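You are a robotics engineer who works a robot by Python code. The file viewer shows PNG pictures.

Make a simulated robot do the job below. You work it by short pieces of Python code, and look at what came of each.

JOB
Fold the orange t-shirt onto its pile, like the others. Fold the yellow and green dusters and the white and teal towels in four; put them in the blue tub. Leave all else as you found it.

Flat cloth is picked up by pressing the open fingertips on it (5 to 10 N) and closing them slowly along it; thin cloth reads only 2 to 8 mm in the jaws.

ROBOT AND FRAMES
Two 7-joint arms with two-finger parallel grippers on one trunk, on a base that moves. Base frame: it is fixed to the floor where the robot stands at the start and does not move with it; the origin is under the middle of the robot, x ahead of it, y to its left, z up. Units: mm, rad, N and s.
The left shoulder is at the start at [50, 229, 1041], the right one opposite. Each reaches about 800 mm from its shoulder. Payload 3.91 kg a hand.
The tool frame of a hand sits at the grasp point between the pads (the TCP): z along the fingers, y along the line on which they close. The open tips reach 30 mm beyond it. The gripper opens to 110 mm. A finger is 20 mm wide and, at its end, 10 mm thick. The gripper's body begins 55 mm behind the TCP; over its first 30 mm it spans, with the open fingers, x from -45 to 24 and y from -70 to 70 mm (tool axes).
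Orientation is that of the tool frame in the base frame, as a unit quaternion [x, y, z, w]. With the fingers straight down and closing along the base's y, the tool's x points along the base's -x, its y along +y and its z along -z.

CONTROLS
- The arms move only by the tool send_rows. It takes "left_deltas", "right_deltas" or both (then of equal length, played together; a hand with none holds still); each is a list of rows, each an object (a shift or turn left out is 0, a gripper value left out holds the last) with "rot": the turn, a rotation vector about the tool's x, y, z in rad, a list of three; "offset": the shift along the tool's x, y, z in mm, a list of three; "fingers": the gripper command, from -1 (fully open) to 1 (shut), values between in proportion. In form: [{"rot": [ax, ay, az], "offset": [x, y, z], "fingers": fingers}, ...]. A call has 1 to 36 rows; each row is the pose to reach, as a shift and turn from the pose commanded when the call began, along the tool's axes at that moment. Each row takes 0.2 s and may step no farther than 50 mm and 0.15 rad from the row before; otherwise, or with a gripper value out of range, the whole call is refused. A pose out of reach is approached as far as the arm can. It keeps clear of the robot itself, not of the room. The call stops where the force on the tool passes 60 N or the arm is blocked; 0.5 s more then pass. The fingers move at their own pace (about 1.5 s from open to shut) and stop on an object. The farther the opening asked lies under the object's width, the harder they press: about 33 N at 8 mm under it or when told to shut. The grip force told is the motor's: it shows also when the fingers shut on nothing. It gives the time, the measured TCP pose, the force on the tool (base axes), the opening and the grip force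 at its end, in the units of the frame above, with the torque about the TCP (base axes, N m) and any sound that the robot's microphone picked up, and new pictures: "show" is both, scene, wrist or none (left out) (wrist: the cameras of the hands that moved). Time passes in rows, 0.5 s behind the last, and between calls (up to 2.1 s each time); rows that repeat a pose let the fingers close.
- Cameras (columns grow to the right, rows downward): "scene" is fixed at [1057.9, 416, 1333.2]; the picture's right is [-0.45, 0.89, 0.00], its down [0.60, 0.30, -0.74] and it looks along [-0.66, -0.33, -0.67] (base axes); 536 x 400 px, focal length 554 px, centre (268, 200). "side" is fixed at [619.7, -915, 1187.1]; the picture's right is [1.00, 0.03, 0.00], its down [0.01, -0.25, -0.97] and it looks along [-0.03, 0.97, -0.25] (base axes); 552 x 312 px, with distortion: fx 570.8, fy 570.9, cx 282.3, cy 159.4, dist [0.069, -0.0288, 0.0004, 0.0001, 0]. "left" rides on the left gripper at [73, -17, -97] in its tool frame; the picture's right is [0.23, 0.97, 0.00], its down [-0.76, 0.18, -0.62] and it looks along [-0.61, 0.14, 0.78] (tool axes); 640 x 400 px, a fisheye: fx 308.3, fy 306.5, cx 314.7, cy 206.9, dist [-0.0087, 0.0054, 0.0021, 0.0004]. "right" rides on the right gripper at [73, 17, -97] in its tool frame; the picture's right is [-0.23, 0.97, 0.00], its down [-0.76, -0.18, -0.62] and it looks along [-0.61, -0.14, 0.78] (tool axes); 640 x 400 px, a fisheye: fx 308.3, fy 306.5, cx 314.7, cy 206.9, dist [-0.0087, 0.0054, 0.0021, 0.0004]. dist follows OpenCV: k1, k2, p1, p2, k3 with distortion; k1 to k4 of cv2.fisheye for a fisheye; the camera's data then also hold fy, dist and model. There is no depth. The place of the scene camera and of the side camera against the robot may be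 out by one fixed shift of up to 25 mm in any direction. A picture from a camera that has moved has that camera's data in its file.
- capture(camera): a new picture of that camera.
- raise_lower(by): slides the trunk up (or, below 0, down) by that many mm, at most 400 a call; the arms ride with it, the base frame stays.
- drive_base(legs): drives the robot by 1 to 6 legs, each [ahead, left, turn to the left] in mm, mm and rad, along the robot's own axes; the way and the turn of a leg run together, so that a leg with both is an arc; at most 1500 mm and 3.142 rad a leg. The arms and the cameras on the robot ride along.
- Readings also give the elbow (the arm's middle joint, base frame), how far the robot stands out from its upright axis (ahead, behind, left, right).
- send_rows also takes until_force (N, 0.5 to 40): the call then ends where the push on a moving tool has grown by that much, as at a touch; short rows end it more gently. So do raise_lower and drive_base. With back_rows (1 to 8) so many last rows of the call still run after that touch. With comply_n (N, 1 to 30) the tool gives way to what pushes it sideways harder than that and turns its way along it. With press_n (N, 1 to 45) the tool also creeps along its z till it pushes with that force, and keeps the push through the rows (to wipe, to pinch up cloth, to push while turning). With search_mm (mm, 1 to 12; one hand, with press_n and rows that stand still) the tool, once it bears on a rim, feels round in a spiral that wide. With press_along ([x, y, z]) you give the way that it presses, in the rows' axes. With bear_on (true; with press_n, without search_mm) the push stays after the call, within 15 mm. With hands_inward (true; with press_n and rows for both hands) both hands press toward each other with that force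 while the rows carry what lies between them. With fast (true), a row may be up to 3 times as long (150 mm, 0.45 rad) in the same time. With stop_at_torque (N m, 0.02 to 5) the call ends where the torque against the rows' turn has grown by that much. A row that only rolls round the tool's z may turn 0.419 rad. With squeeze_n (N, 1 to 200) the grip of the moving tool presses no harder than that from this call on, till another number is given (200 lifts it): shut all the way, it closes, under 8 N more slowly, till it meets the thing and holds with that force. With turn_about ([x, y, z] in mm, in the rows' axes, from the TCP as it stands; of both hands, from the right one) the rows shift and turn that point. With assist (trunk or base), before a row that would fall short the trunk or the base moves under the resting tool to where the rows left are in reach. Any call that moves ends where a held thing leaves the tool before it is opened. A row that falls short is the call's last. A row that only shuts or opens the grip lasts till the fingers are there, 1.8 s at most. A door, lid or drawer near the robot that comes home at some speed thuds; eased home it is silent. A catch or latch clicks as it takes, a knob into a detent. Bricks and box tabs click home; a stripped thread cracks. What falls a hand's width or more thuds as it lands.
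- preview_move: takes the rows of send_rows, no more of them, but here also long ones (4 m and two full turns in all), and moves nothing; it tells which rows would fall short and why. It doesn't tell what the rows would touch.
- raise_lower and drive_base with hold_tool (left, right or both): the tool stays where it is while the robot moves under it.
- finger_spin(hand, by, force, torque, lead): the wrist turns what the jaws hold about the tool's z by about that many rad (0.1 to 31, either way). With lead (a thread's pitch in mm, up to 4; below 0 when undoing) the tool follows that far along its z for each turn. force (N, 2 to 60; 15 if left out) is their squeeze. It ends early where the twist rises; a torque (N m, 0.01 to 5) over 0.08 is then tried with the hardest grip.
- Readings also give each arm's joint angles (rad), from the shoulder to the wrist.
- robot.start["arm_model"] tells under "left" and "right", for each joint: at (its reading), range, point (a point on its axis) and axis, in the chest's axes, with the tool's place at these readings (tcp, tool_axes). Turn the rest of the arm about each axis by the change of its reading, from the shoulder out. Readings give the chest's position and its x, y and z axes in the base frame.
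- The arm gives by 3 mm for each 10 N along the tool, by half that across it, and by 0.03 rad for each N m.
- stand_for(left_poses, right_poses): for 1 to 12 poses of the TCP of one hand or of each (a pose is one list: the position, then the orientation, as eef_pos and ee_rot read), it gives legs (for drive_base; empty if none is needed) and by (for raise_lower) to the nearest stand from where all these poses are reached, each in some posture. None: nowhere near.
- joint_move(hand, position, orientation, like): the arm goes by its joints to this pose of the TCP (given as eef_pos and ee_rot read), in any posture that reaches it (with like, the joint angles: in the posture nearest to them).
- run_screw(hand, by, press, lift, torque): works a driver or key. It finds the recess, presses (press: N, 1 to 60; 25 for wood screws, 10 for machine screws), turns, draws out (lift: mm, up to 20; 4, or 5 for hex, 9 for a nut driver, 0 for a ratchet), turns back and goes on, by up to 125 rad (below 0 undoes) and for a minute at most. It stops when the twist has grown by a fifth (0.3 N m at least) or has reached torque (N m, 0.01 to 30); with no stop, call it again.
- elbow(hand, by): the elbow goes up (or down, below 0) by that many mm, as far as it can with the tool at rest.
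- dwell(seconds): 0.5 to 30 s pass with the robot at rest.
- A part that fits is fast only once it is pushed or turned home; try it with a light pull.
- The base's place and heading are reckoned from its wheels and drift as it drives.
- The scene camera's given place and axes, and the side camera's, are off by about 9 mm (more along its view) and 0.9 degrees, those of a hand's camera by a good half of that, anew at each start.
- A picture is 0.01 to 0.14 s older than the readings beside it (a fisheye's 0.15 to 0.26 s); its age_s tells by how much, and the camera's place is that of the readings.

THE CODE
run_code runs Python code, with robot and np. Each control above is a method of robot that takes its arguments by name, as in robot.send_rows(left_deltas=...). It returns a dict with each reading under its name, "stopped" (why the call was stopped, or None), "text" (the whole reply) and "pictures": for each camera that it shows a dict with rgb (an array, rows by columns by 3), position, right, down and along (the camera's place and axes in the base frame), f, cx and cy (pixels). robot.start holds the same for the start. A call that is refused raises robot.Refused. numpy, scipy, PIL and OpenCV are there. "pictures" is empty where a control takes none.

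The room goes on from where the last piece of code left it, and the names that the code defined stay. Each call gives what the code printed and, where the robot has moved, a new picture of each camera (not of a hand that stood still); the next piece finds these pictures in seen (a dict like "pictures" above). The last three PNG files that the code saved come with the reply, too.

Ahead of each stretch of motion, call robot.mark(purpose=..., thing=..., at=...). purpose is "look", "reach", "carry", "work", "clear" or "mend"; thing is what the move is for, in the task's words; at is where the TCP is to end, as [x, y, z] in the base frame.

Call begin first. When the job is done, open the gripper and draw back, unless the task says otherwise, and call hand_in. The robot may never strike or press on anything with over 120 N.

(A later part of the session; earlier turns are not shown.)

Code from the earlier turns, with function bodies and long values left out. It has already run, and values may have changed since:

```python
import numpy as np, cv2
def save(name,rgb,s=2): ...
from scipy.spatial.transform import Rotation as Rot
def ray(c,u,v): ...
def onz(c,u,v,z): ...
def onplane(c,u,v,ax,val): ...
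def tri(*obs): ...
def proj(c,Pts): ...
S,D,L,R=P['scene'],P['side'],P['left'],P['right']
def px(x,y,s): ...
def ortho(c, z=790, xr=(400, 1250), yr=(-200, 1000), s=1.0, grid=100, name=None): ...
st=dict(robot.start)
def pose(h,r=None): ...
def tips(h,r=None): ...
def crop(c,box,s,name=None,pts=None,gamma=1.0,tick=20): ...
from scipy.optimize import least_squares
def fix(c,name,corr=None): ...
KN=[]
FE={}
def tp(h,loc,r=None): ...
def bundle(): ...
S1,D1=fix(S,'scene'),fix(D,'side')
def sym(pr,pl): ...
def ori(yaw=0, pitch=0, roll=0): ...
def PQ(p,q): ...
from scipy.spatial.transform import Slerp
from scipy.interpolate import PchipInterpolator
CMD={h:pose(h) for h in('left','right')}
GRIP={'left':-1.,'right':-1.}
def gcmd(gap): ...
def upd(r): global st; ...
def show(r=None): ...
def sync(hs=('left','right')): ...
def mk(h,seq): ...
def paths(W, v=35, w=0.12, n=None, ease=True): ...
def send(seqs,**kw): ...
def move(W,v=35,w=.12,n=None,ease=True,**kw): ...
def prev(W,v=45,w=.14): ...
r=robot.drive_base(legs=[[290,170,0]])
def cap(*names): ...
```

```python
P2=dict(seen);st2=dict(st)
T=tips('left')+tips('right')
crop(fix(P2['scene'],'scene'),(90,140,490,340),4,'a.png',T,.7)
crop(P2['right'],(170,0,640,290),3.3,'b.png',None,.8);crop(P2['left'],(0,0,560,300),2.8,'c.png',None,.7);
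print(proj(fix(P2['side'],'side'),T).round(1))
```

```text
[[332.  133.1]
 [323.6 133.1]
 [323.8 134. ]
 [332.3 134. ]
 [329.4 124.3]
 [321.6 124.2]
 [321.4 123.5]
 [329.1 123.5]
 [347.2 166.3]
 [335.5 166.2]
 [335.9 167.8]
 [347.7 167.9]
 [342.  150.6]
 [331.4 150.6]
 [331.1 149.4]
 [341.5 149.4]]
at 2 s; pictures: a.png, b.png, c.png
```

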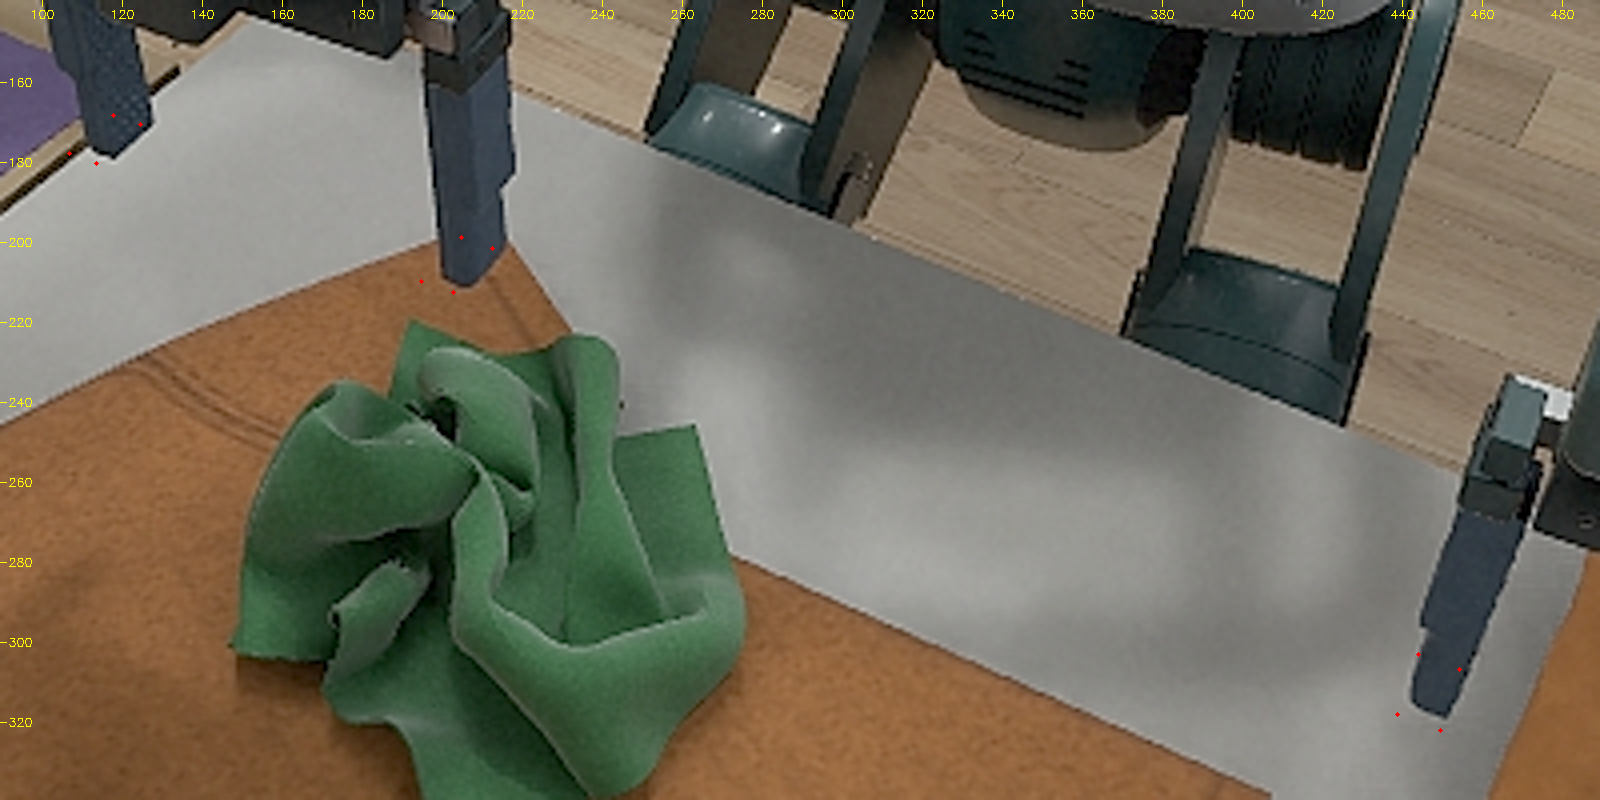

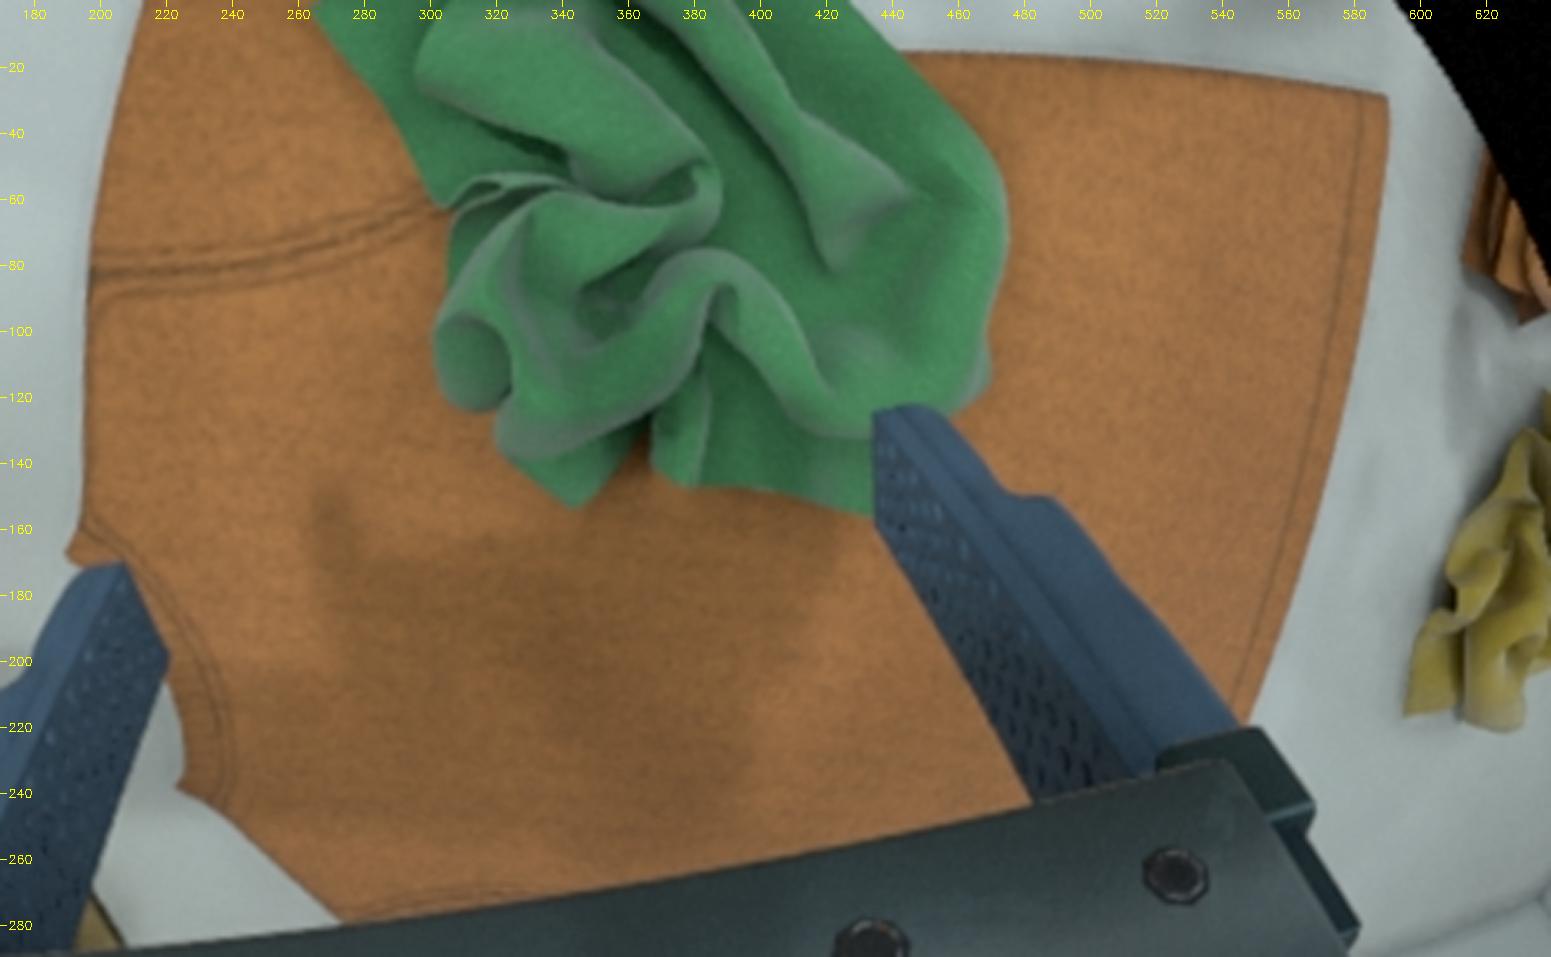

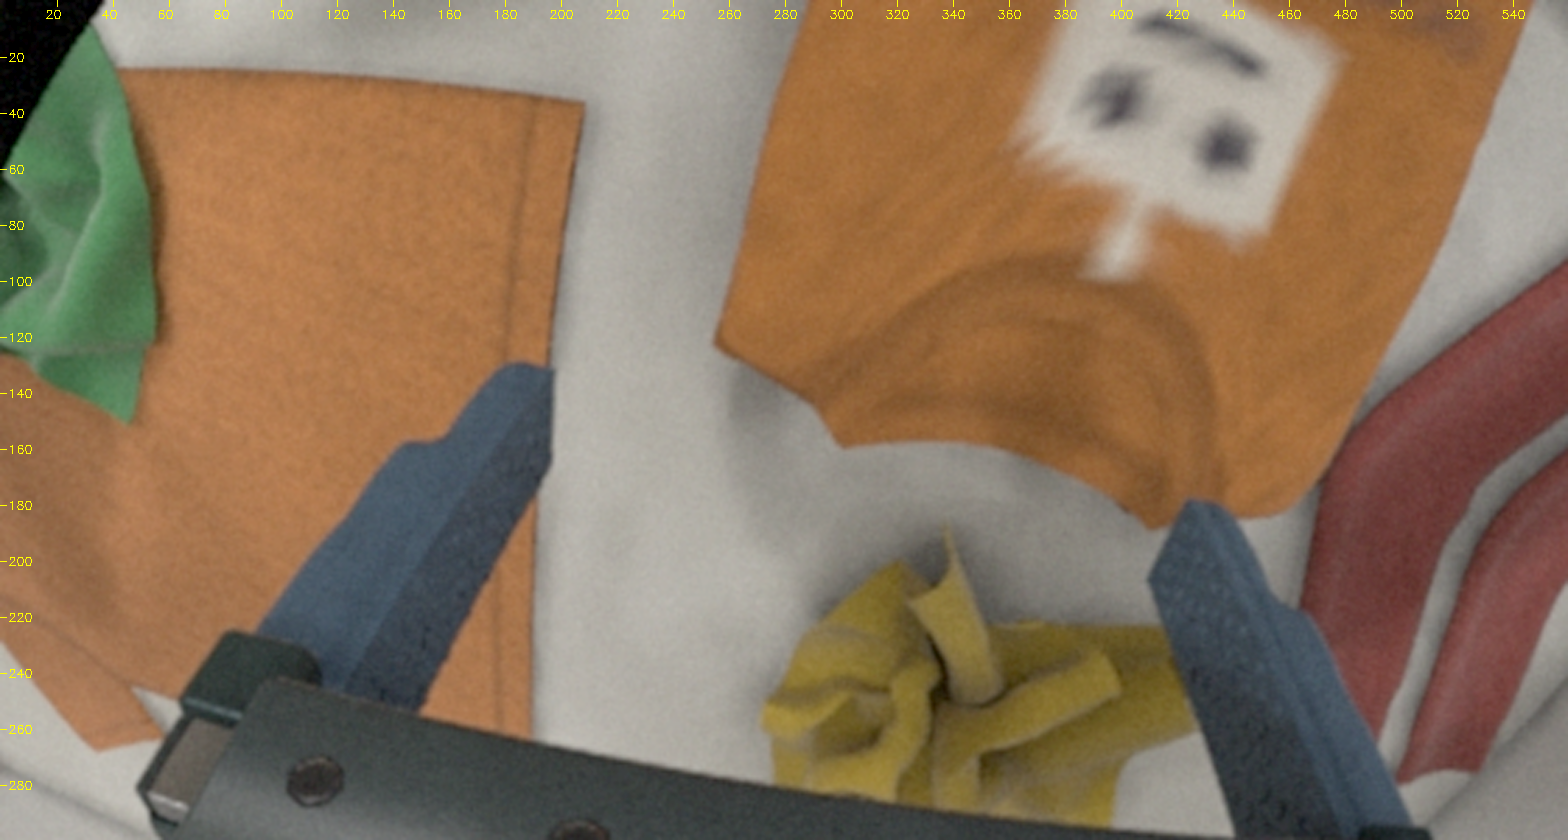

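```python
KN=[(n,c,X,uv,s*(2 if n in('scene','side') else 1)) for n,c,X,uv,s in KN]
S2,D2,L2,R2=P2['scene'],P2['side'],P2['left'],P2['right']
for h,loc,uv in(('left',(-10,-59,30),(447,317.3)),('right',(-10,-59,30),(114.7,178)),('right',(-10,59,30),(203.5,210.3)),('right',(10,-55.5,30),(127.5,170))): KN.append(('scene',S2,tp(h,loc),uv,1.5))
FE['hem'][1].extend([('right',R2,(590,28.5)),('left',L2,(208.2,35.8))])
FE['neck'][1].append(('right',R2,(189.3,167.5)))
FE['g4'][1].append(('right',R2,(344.5,153.8)))
FE['g3'][1].append(('left',L2,(46.5,151.5)))
FE['sh']=(3,[('scene',S2,(123.5,230.3)),('side',D,(321.5,251)),('right',R2,(196.5,83))])
FE['sl2']=(3,[('side',D,px(1510,668,3)),('left',L2,(58,263.5))])
FE['sl3']=(3,[('side',D,px(1648,730,3)),('left',L2,(34.5,267.5))])
FE['pile1']=(None,[('scene',S,px(1125,945,2.5)),('left',L2,(254.5,122.5))])
crop(fix(D2,'side'),(300,100,380,180),10,'a.png',T,.7,10)
F,zt=bundle();print(F)
ortho(fix(R2,'right'),z=zt+3,name='b.png',yr=(-200,600),xr=(550,1100),s=1.8,grid=50);ortho(fix(L2,'left'),z=822,name='c.png',yr=(300,850),xr=(550,1000),s=2,grid=50);
```

```text
scene [-15.6   0.2  -7.8] [-0.15  0.17 -0.39]
side [ 0.6  2.  -7.5] [-0.2   0.51  0.1 ]
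left [ 0.2 -2.4  0.2] [ 0.18  0.33 -0.05]
right [-1.6  0.3  0.6] [-0.16 -0.22 -0.19]
z 784.2 rms 0.42 max 1.7
{'tc': array([468.4, -96.9, 784.1]), 'sl': array([554.7,  59.2, 787.4]), 'hem': array([664.9, 387.6, 787. ]), 'neck': array([753.8, -62.5, 786.8]), 'pur': array([ 542.2, -117.1,  784.9]), 'pur2': array([ 517.8, -361.6,  785.9]), 'tub': array([464.5, 536. , 870.9]), 'g1': array([617.8,  62.4, 794.7]), 'g2': array([608.9, 170.4, 785.5]), 'g3': array([794.7, 195.2, 792.1]), 'g4': array([767.4,  95.7, 801.2]), 'sh': array([670.2, -17.6, 787.1]), 'sl2': array([1022.3,  124.5,  787.7]), 'sl3': array([1069.7,   33.7,  787.1]), 'pile1': array([716.4, 440.4, 820.4])}
at 2 s; pictures: a.png, b.png, c.png
```

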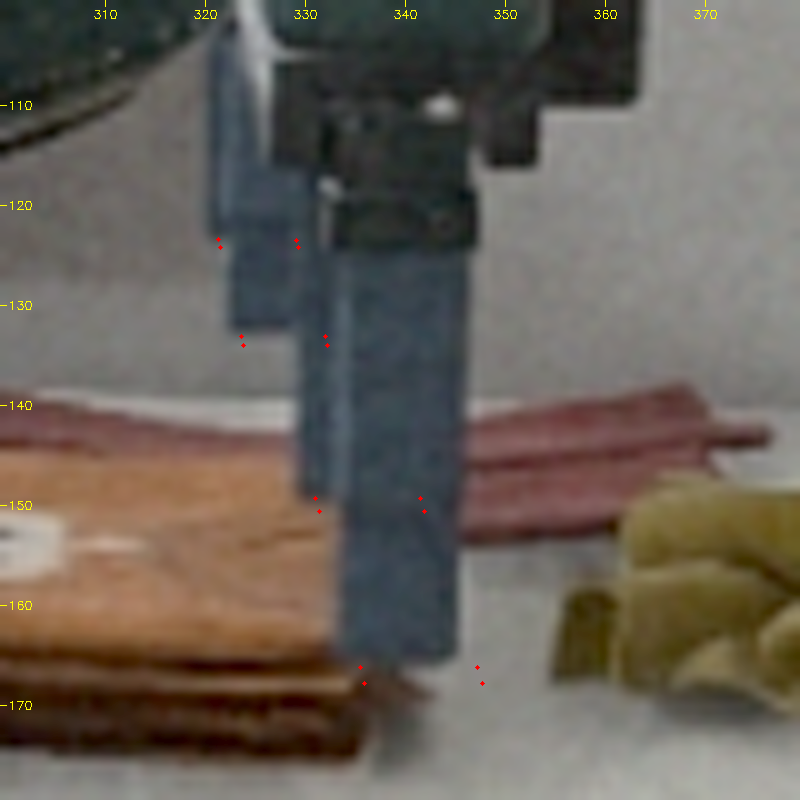

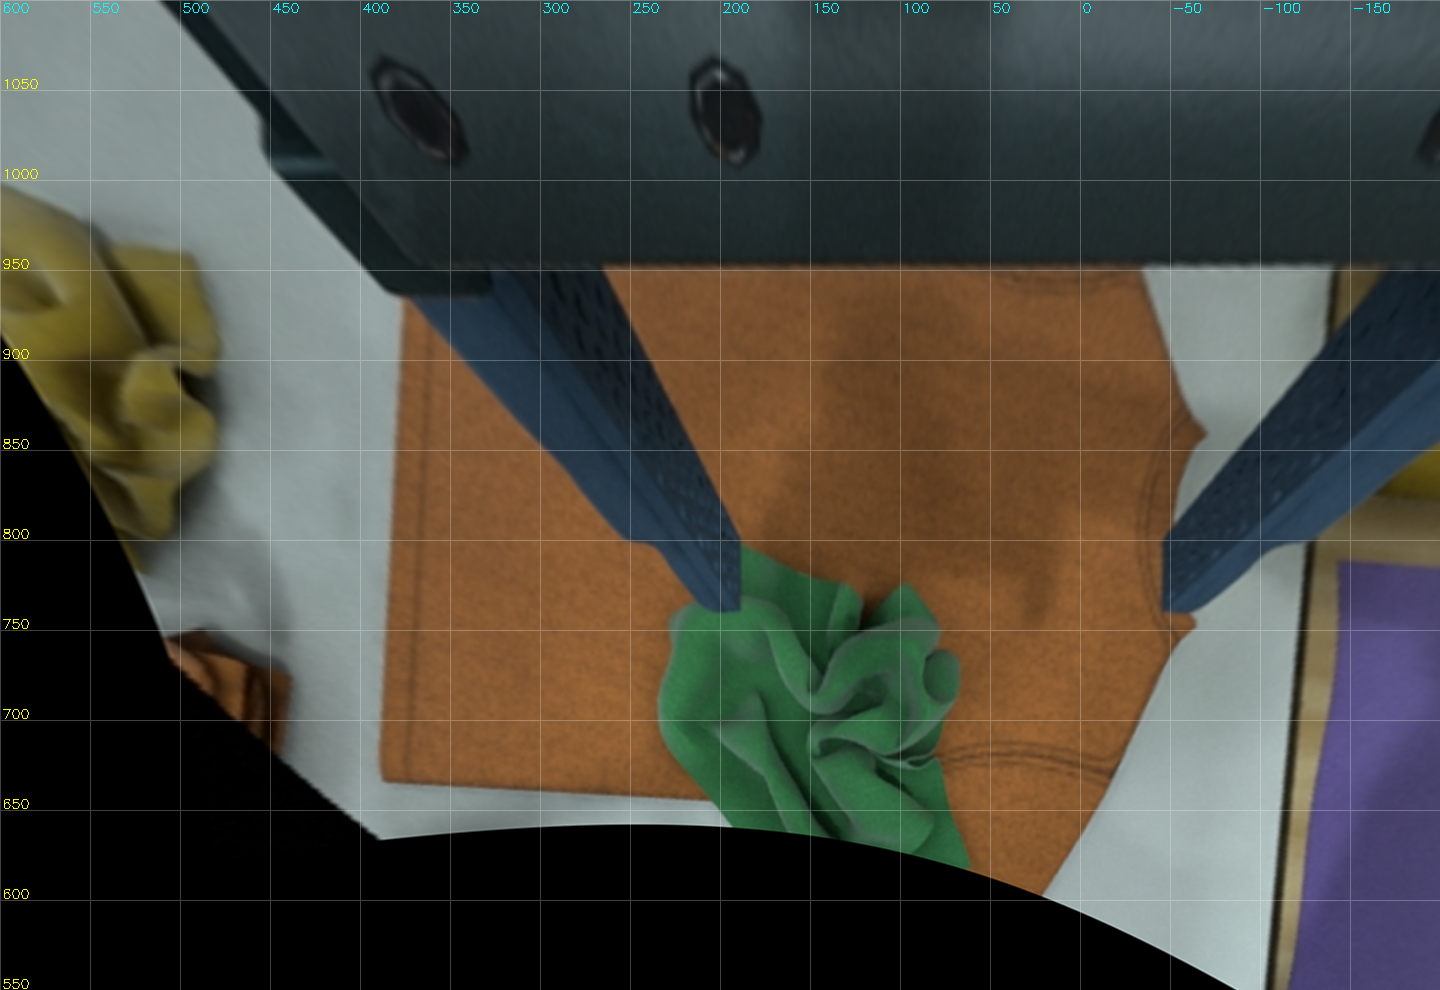

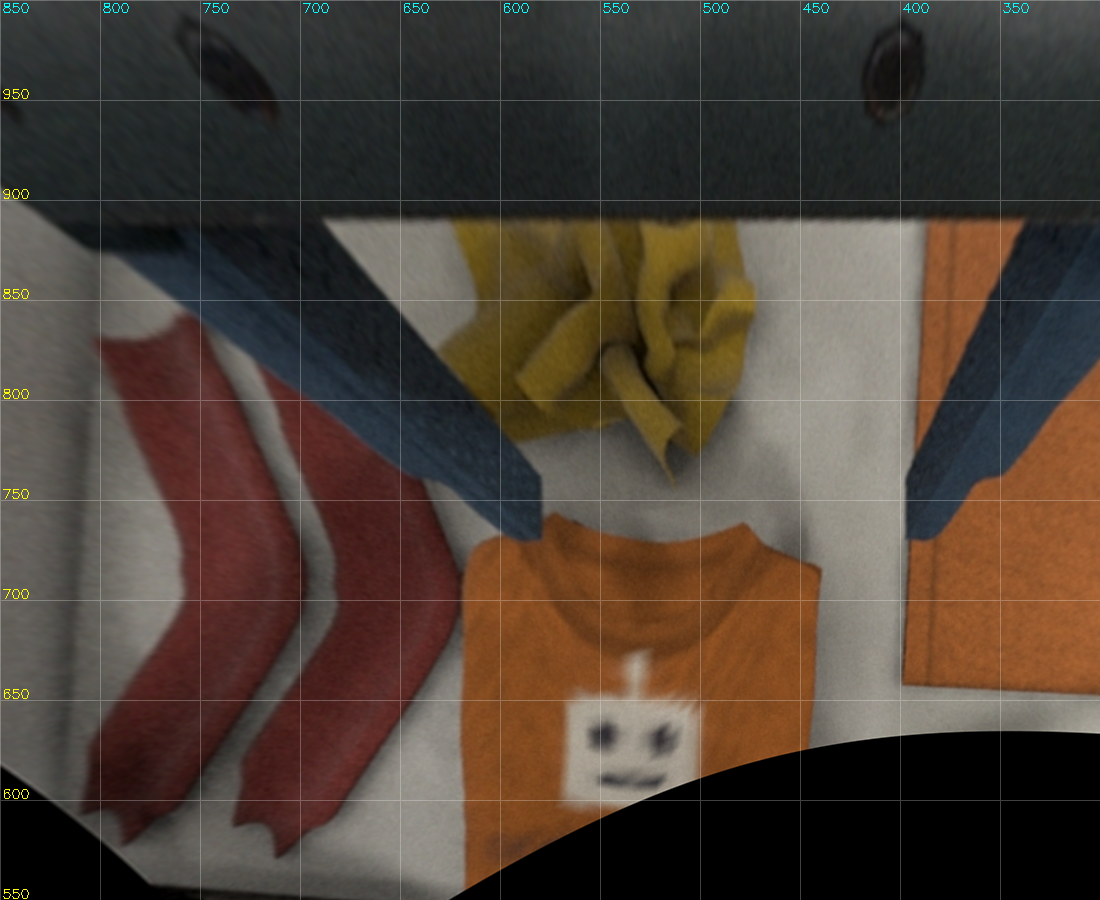

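```python
for h,loc,uv in(('right',(0,-63,30),(339,165.7)),('left',(0,-63,30),(326.6,132.7)),('left',(0,55.5,30),(324,123.3)),('right',(0,55.5,30),(334.3,149.4))): KN.append(('side',D2,tp(h,loc,st2),uv,1.2))
F,zt=bundle();print({k:F[k] for k in('g1','g2','g3','g4','hem','sl')})
Sf=fix(S2,'scene')
c2=onz(Sf,263.3,245.5,zt+1.5);a=onz(Sf,272,277.5,zt+3)-c2;b=onz(Sf,244,249,zt+1.5)-c2
print(c2,np.degrees(np.arctan2(a[1],a[0])),np.degrees(np.arctan2(b[1],b[0])))
def unit(d): return np.array([np.cos(np.radians(d)),np.sin(np.radians(d)),0])
an=np.degrees(np.arctan2(a[1],a[0]));pg2=c2+30*unit(an)+12*unit(an-90);pg2[2]=zt+30
W={'right':[(pg2+[0,-20,100],ori(an-90+15),gcmd(50)),(pg2+[0,0,55],ori(an-90),gcmd(36))],'left':[([770,370,930],ori(5),gcmd(70)),([800,320,930],ori(16),gcmd(55))]}
prev(W)
robot.mark(purpose='reach',thing='green duster',at=list(map(float,pg2)))
move(W,v=30);show()
```

```text
scene [-14.9  -1.   -7.9] [-0.28  0.09 -0.35]
side [ 2.7  3.2 -7.3] [-0.19  0.43  0.18]
left [ 0.2 -2.2  0.3] [ 0.26  0.33 -0.  ]
right [-1.4  0.3  0.7] [-0.14 -0.28 -0.22]
z 783.3 rms 0.42 max 1.6
{'g1': array([618.1,  62.1, 793.9]), 'g2': array([609.1, 170.1, 784.6]), 'g3': array([794.7, 194.7, 791.1]), 'g4': array([767.5,  95.2, 800.4]), 'hem': array([664.9, 387.5, 786.1]), 'sl': array([555. ,  58.8, 786.5])}
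[609.08467287 169.9872535  784.75324463] 38.077167191068945 -49.119628794726545
8 rows: every row is in reach
t 4.7 stopped: None
left [800.1 320.2 930.4] F [-0.1, 0.2, 0.3] gap 54.7 gf 0.1 elb [ 606.  548. 1095.] q [ 1.77  0.57 -1.62  1.5   1.74 -1.65  1.21]
right [640.2 179.2 867.9] F [-0.1, -0.2, 0.0] gap 35.5 gf 0.1 elb [ 643. -122. 1077.] q [ 1.69  0.26 -1.64  1.92 -1.47  1.5  -0.59]
at 5 s; pictures: scene, right, left, side
```

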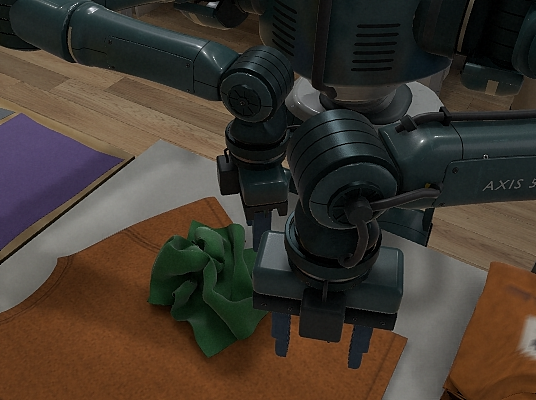

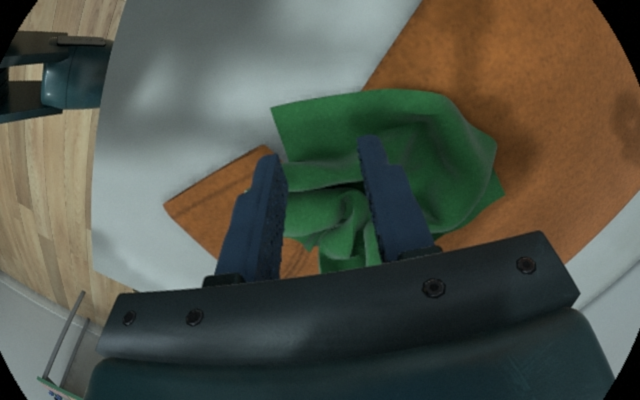

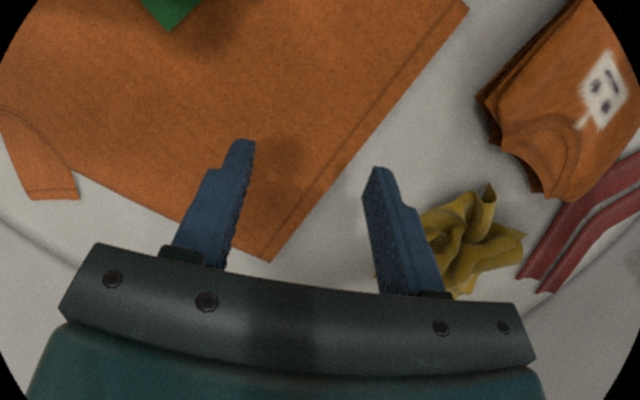

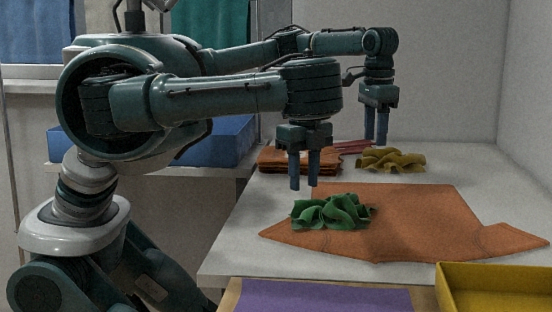

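```python
P3=dict(seen);st3=dict(st)
def foot(p,q,gap):
    return [np.array(p)+q.apply([sx*10,sy*(gap/2+t),30]) for sy in(-1,1) for sx,t in((-1,0),(1,0),(1,8),(-1,8))]
crop(fix(P3['right'],'right'),(140,50,520,280),4,'a.png',foot(pg2,ori(an-90),36)+[F['g2'],F['g3']],.7)
print(onz(fix(P3['right'],'right'),271.5,107,zt+1.5))
ortho(fix(P3['left'],'left'),z=zt+3,name='b.png',yr=(-50,750),xr=(650,1120),s=1.8,grid=50);
```

```text
[609.70838044 174.84613807 784.75324463]
at 5 s; pictures: a.png, b.png
```

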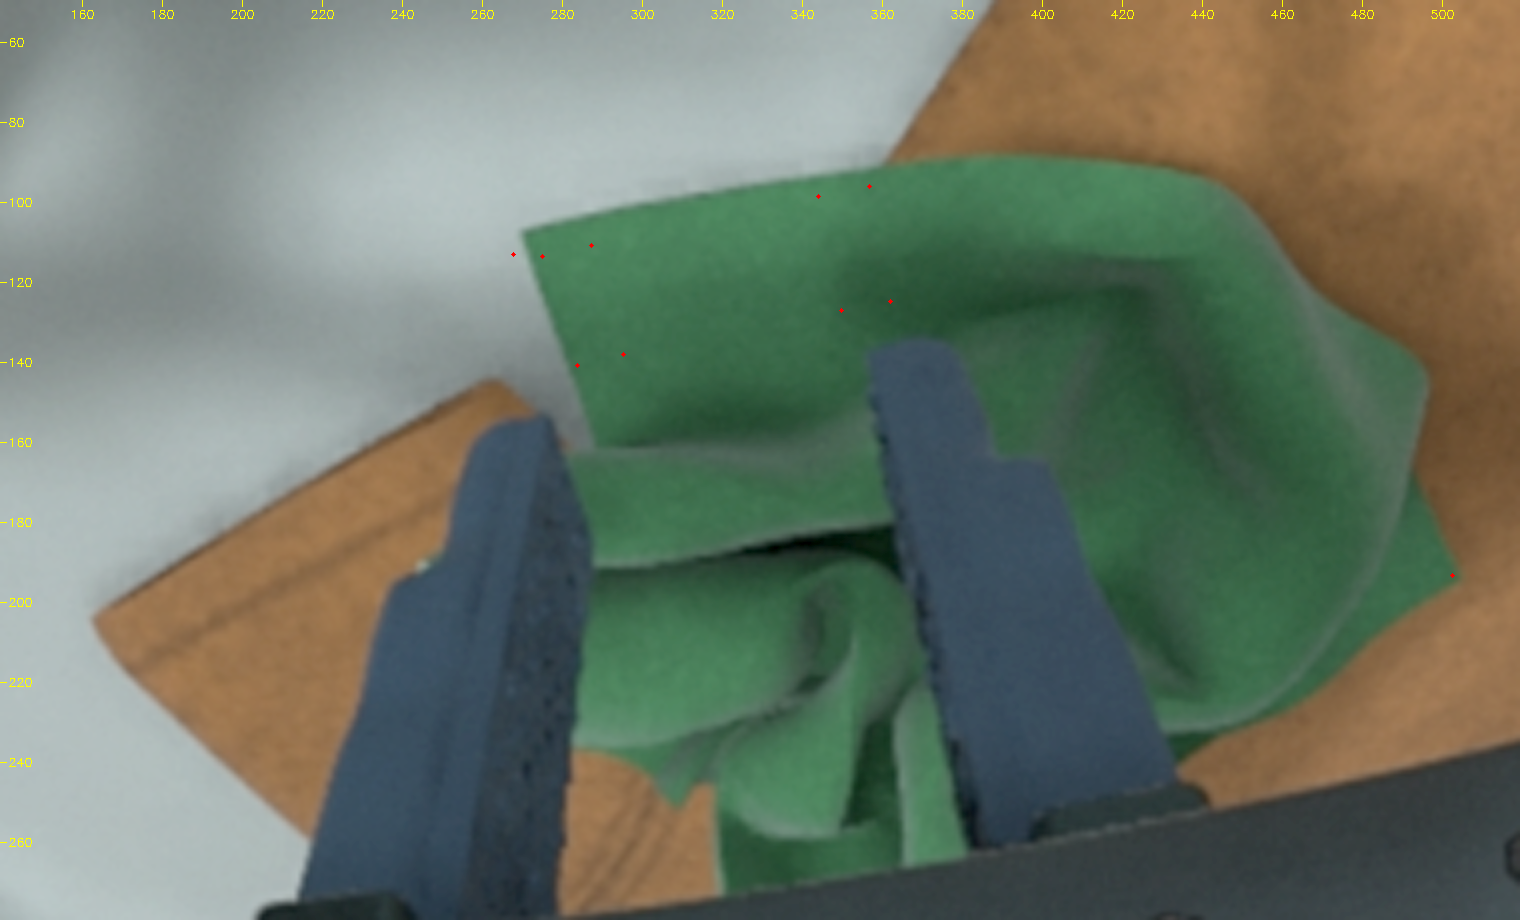

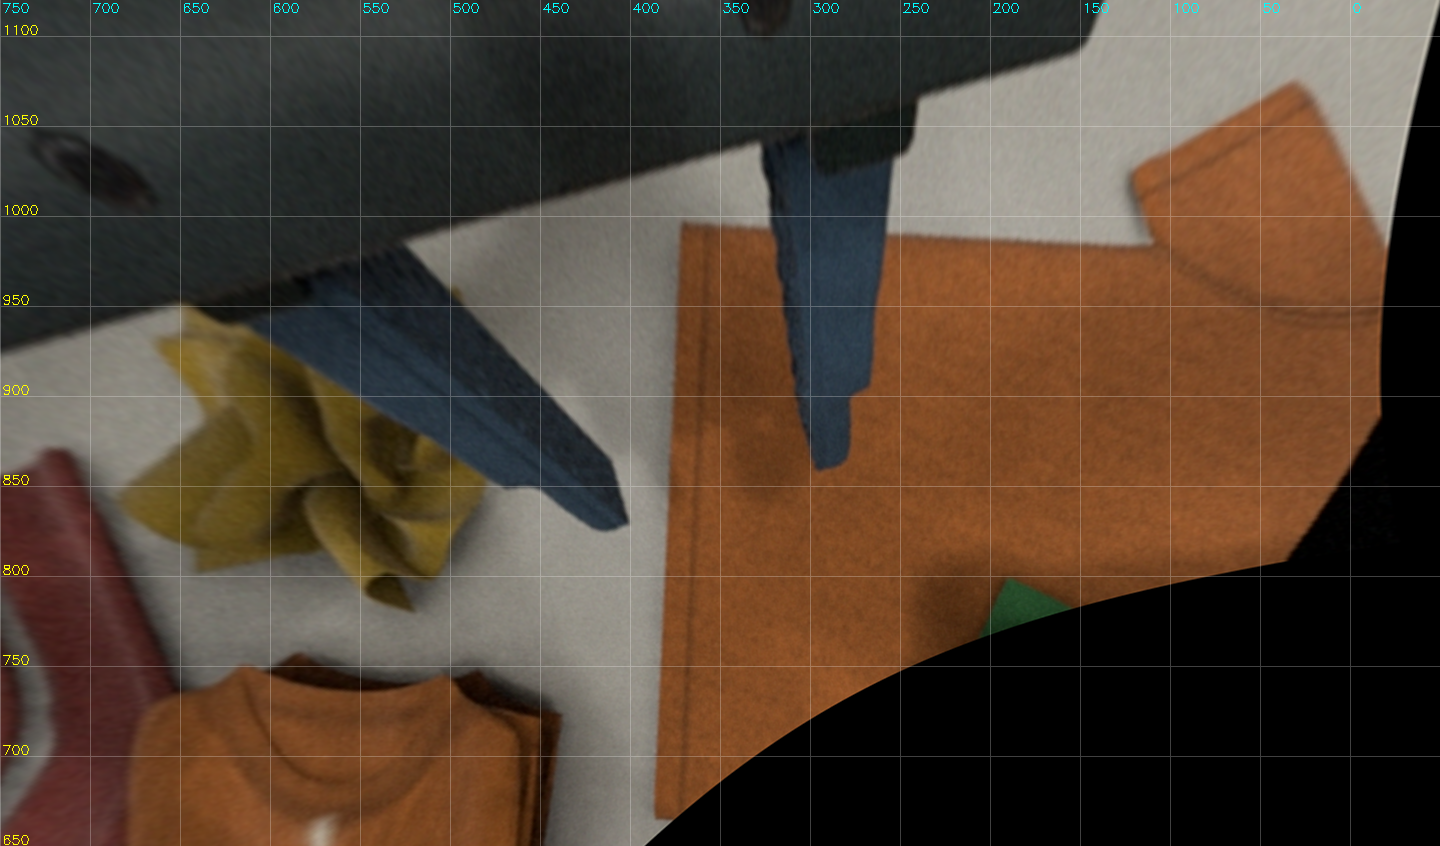

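```python
def down(hs,d=14,step=2.,f=3):
    seqs={h:[(CMD[h][0]+[0,0,-step*(i+1)],CMD[h][1],None) for i in range(int(np.ceil(d/step)))] for h in hs}
    return send(seqs,until_force=f)
def pinch(hs,N=7,step=6,pre=2,**kw):
    g0=max(st[h+'_finger_gap'] for h in hs);n=int(np.ceil(g0/step));seqs={}
    for h in hs:
        gs=[None]*pre+[gcmd(st[h+'_finger_gap']*(1-(i+1)/n)) for i in range(n)]+[1.]
        seqs[h]=[(CMD[h][0],CMD[h][1],g) for g in gs]
    return send(seqs,press_n=N,**kw)
pg2=np.array([609.5,173,zt+30])+22*unit(an)+11*unit(an-90)
move({'right':[(pg2+[0,0,35],None,gcmd(29)),(pg2+[0,0,9],None,None)]},v=20)
r=down(['right'],16);show()
robot.mark(purpose='work',thing='green duster',at=list(map(float,pg2)))
r=pinch(['right']);show();print(r['text'][:600])
```

```text
t 7.7 stopped: stopped in row 6 (right hand): the force on the tool changed by as much as was asked; the commanded pose now lies on the row's line, as far along as the tool got
left [800.  320.6 930.3] F [-0.1, 0.2, -0.5] gap 54.7 gf 0.1 elb [ 605.  548. 1096.] q [ 1.77  0.57 -1.62  1.5   1.74 -1.64  1.21]
right [634.3 178.4 815.5] F [0.4, -0.2, 1.3] gap 29.1 gf 0.1 elb [ 646. -119. 1052.] q [ 1.61  0.25 -1.73  1.93 -1.59  1.41 -0.56]
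t 10.4 stopped: None
left [799.9 320.6 930.5] F [0.0, 0.2, -0.2] gap 54.7 gf 0.0 elb [ 605.  548. 1096.] q [ 1.77  0.57 -1.62  1.5   1.74 -1.64  1.21]
right [634.1 178.9 814.6] F [1.7, 0.8, 7.1] gap 0.0 gf 20.3 elb [ 646. -119. 1052.] q [ 1.61  0.26 -1.74  1.94 -1.6   1.41 -0.55]
t: 10.4
left_eef_pos: [799.9, 320.6, 930.5]
left_ee_rot: [-0.138, 0.99, 0.0, 0.0]
left_contact_force: [0.0, 0.2, -0.2]
left_mean force: [-0.07, 0.14, -0.21]
left_wrist_torque: [-0.03, 0.0, 0.0]
left_finger_gap: 54.7
left_grip_force: 0.0
left_joint angles: [1.77, 0.571, -1.618, 1.499, 1.735, -1.642, 1.206]
left_elbow: [605.0, 547.9, 1096.1]
right_eef_pos: [634.1, 178.9, 814.6]
right_ee_rot: [0.438, 0.899, 0.005, 0.002]
right_contact_force: [1.7, 0.8, 7.1]
right_mean force: [1.34, 0.59, 6.31]
right_wrist_torque: [0.02, -0.11, 0.01]
right_finger_gap: 0.0
right_grip_force: 20.3
right_joint angles:
at 10 s; pictures: scene, right, side
```

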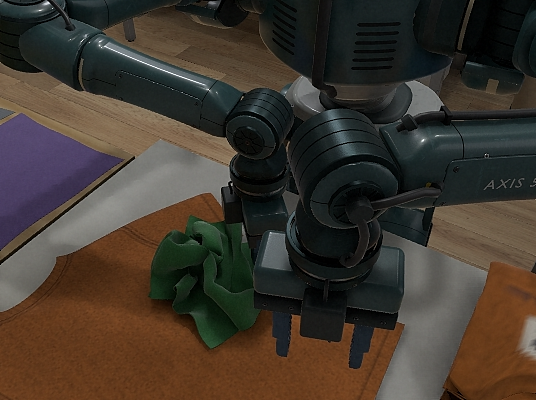

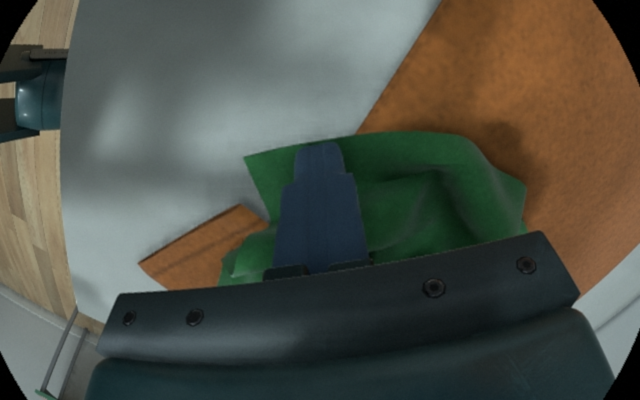

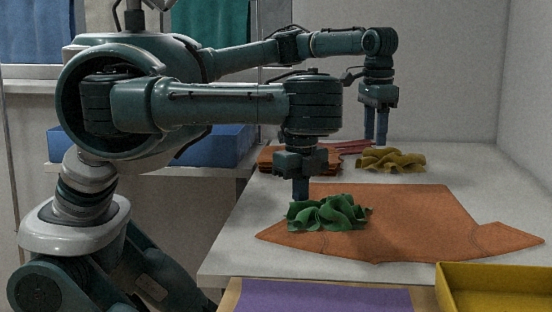

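```python
P4=dict(seen)
crop(fix(P4['right'],'right'),(120,60,560,290),3.5,'a.png',None,.6)
ortho(fix(P4['right'],'right'),z=zt+3,name='b.png',yr=(50,300),xr=(520,800),s=4,grid=20);
ortho(fix(P4['scene'],'scene'),z=zt+3,name='c.png',yr=(-150,500),xr=(450,950),s=2,grid=50);
```

```text
at 10 s; pictures: a.png, b.png, c.png
```

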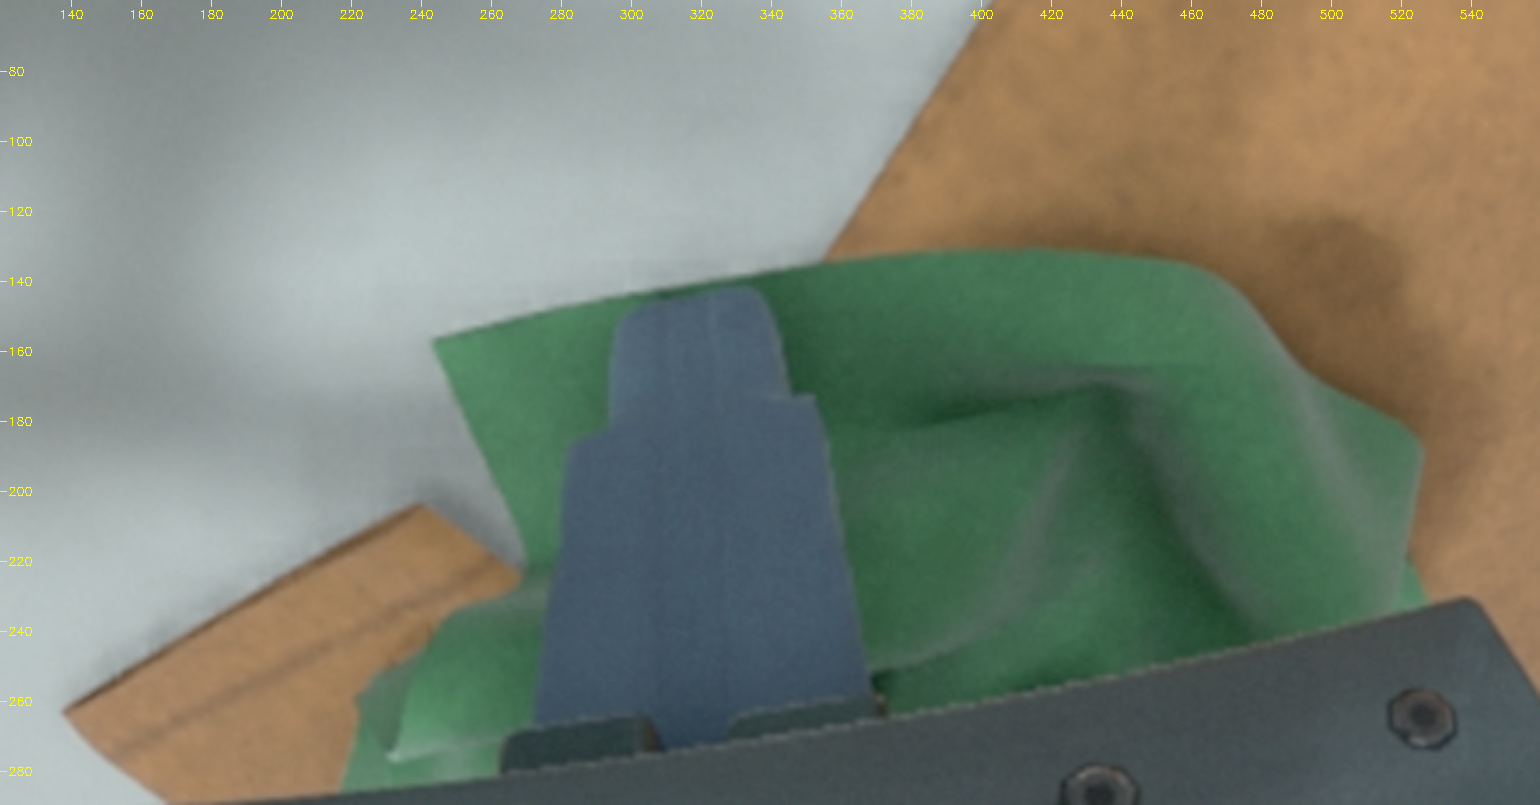

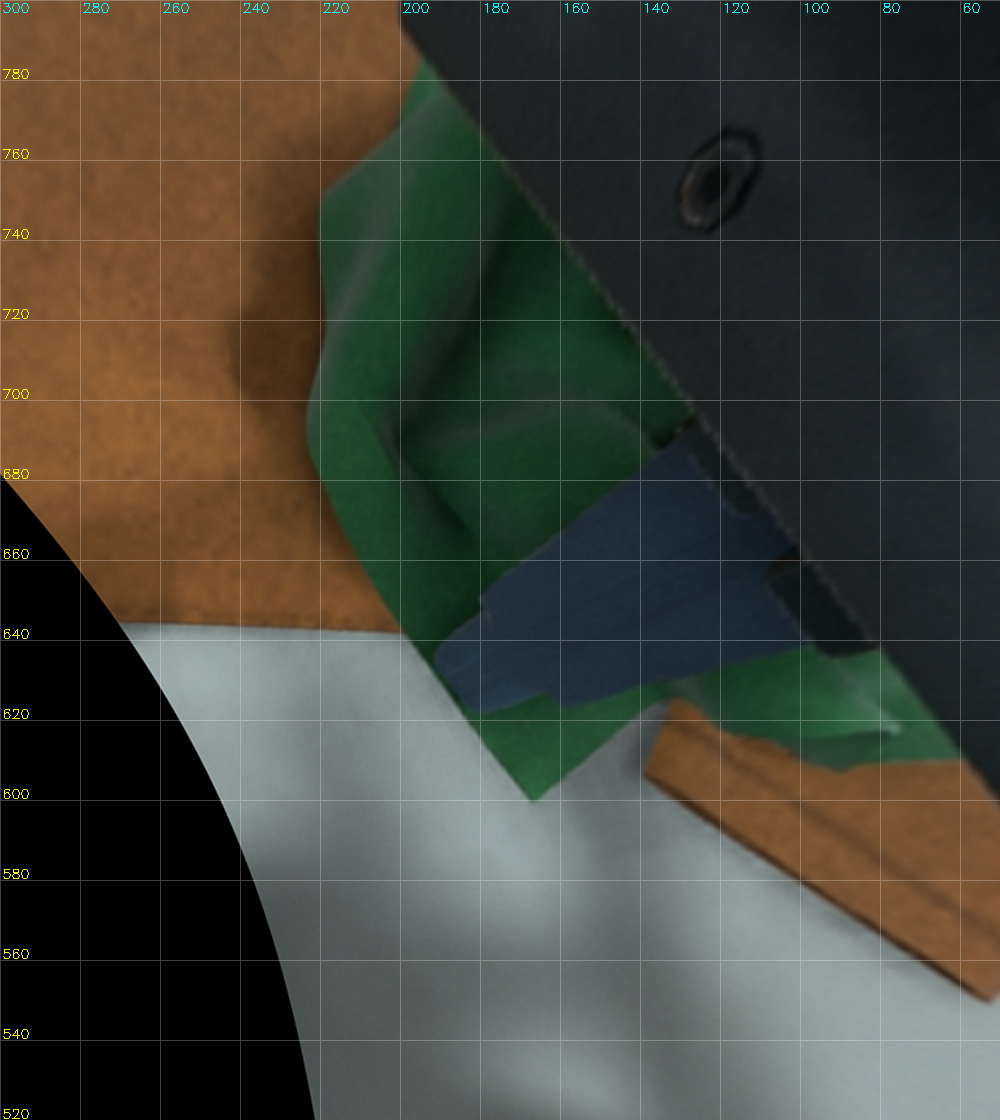

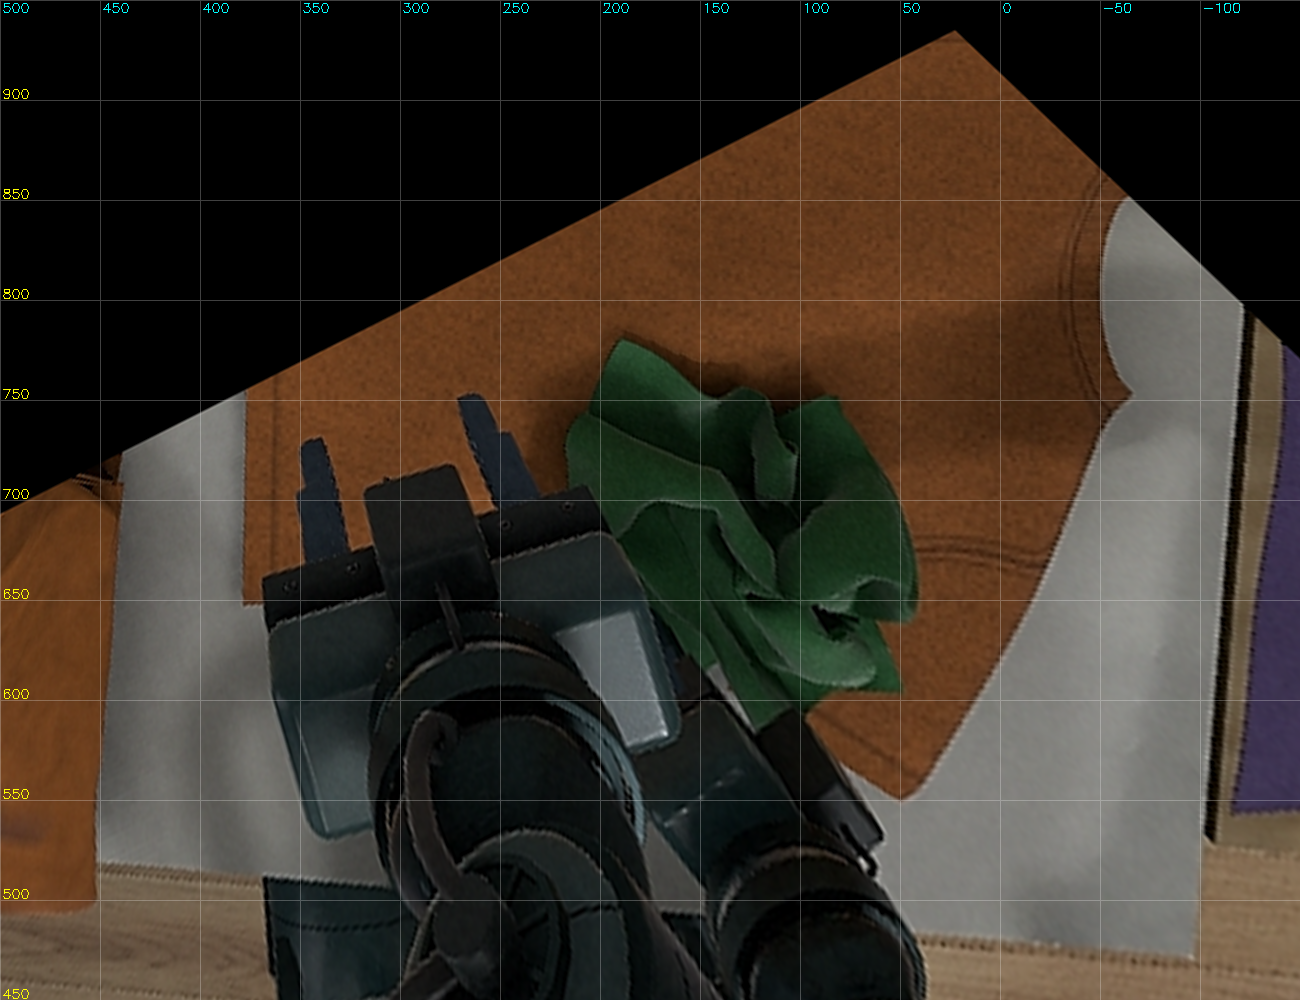

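```python
robot.mark(purpose='mend',thing='green duster',at=[590,200,815])
c2=np.array([600,167,0.]);q=CMD['right'][1]
p=c2+15*unit(an)+10*unit(an-90);p[2]=816
move({'right':[(CMD['right'][0]*[1,1,0]+[0,0,823],None,None),(p+[0,0,7],None,None),(p,None,None)]},v=10,ease=False)
p0=CMD['right'][0].copy()
send({'right':[(p0,q,None)]*3+[(p0+np.array([-40,18,0])*(i+1)/5,q,None) for i in range(5)]},press_n=4);show()
p=CMD['right'][0]
move({'right':[(p+[0,0,15],None,None),(p+15*unit(an)+[0,0,30],None,gcmd(40))]},v=12);show()
```

```text
t 13.6 stopped: None
left [800.  320.6 930.4] F [0.2, 0.3, -0.2] gap 54.7 gf 0.1 elb [ 605.  548. 1096.] q [ 1.77  0.57 -1.62  1.5   1.74 -1.64  1.21]
right [577.9 184.9 814. ] F [0.7, -0.2, 2.9] gap 0.0 gf 20.3 elb [ 648. -105. 1050.] q [ 1.6   0.21 -1.73  2.08 -1.62  1.42 -0.35]
t 14.9 stopped: None
left [800.1 320.6 930.4] F [0.0, 0.2, -0.1] gap 54.7 gf 0.0 elb [ 605.  548. 1096.] q [ 1.77  0.57 -1.62  1.5   1.74 -1.64  1.21]
right [589.2 194.5 842.8] F [0.3, 0.0, -0.2] gap 40.0 gf 0.0 elb [ 648. -100. 1064.] q [ 1.65  0.19 -1.67  2.03 -1.54  1.46 -0.4 ]
at 15 s; pictures: scene, right, side
```

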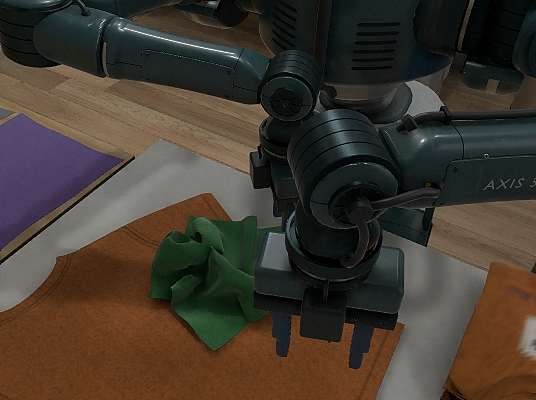

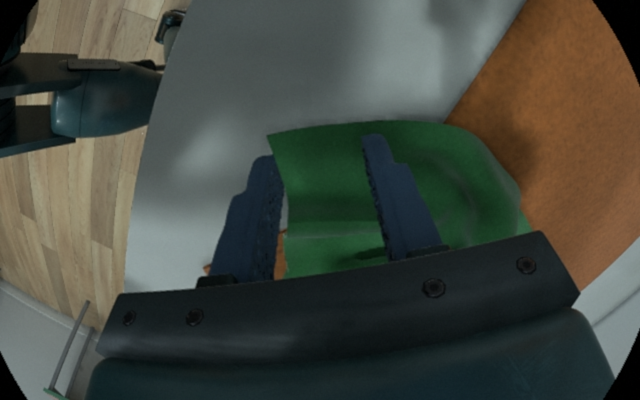

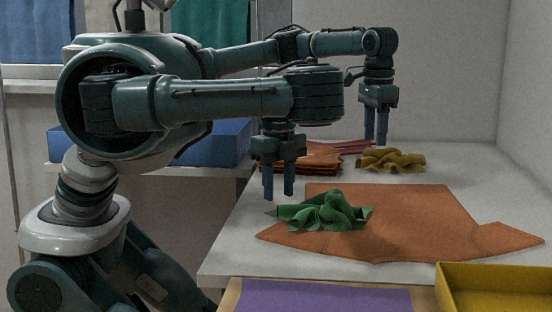

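```python
def C(n,P=None): return fix((P or seen)[n],n)
cR=C('right');cD=C('side')
print(tri((cR,267,135),(cD,266,212.5)),onz(cR,267,135,783),onz(cR,330,123,783))
crop(cD,(245,180,385,250),8,'b.png',None,.7,10)
c2=onz(cR,267,135,784);pg2=c2+32*unit(an)+13*unit(an-90);pg2[2]=814
crop(cR,(170,70,560,290),4,'a.png',foot(pg2,CMD['right'][1],40),.6);
```

```text
(array([563.3, 182.4, 782.7]), [1.4, 1.4]) [561.97030225 182.43203003 783.        ] [590.94738648 203.71081024 783.        ]
at 15 s; pictures: b.png, a.png
```

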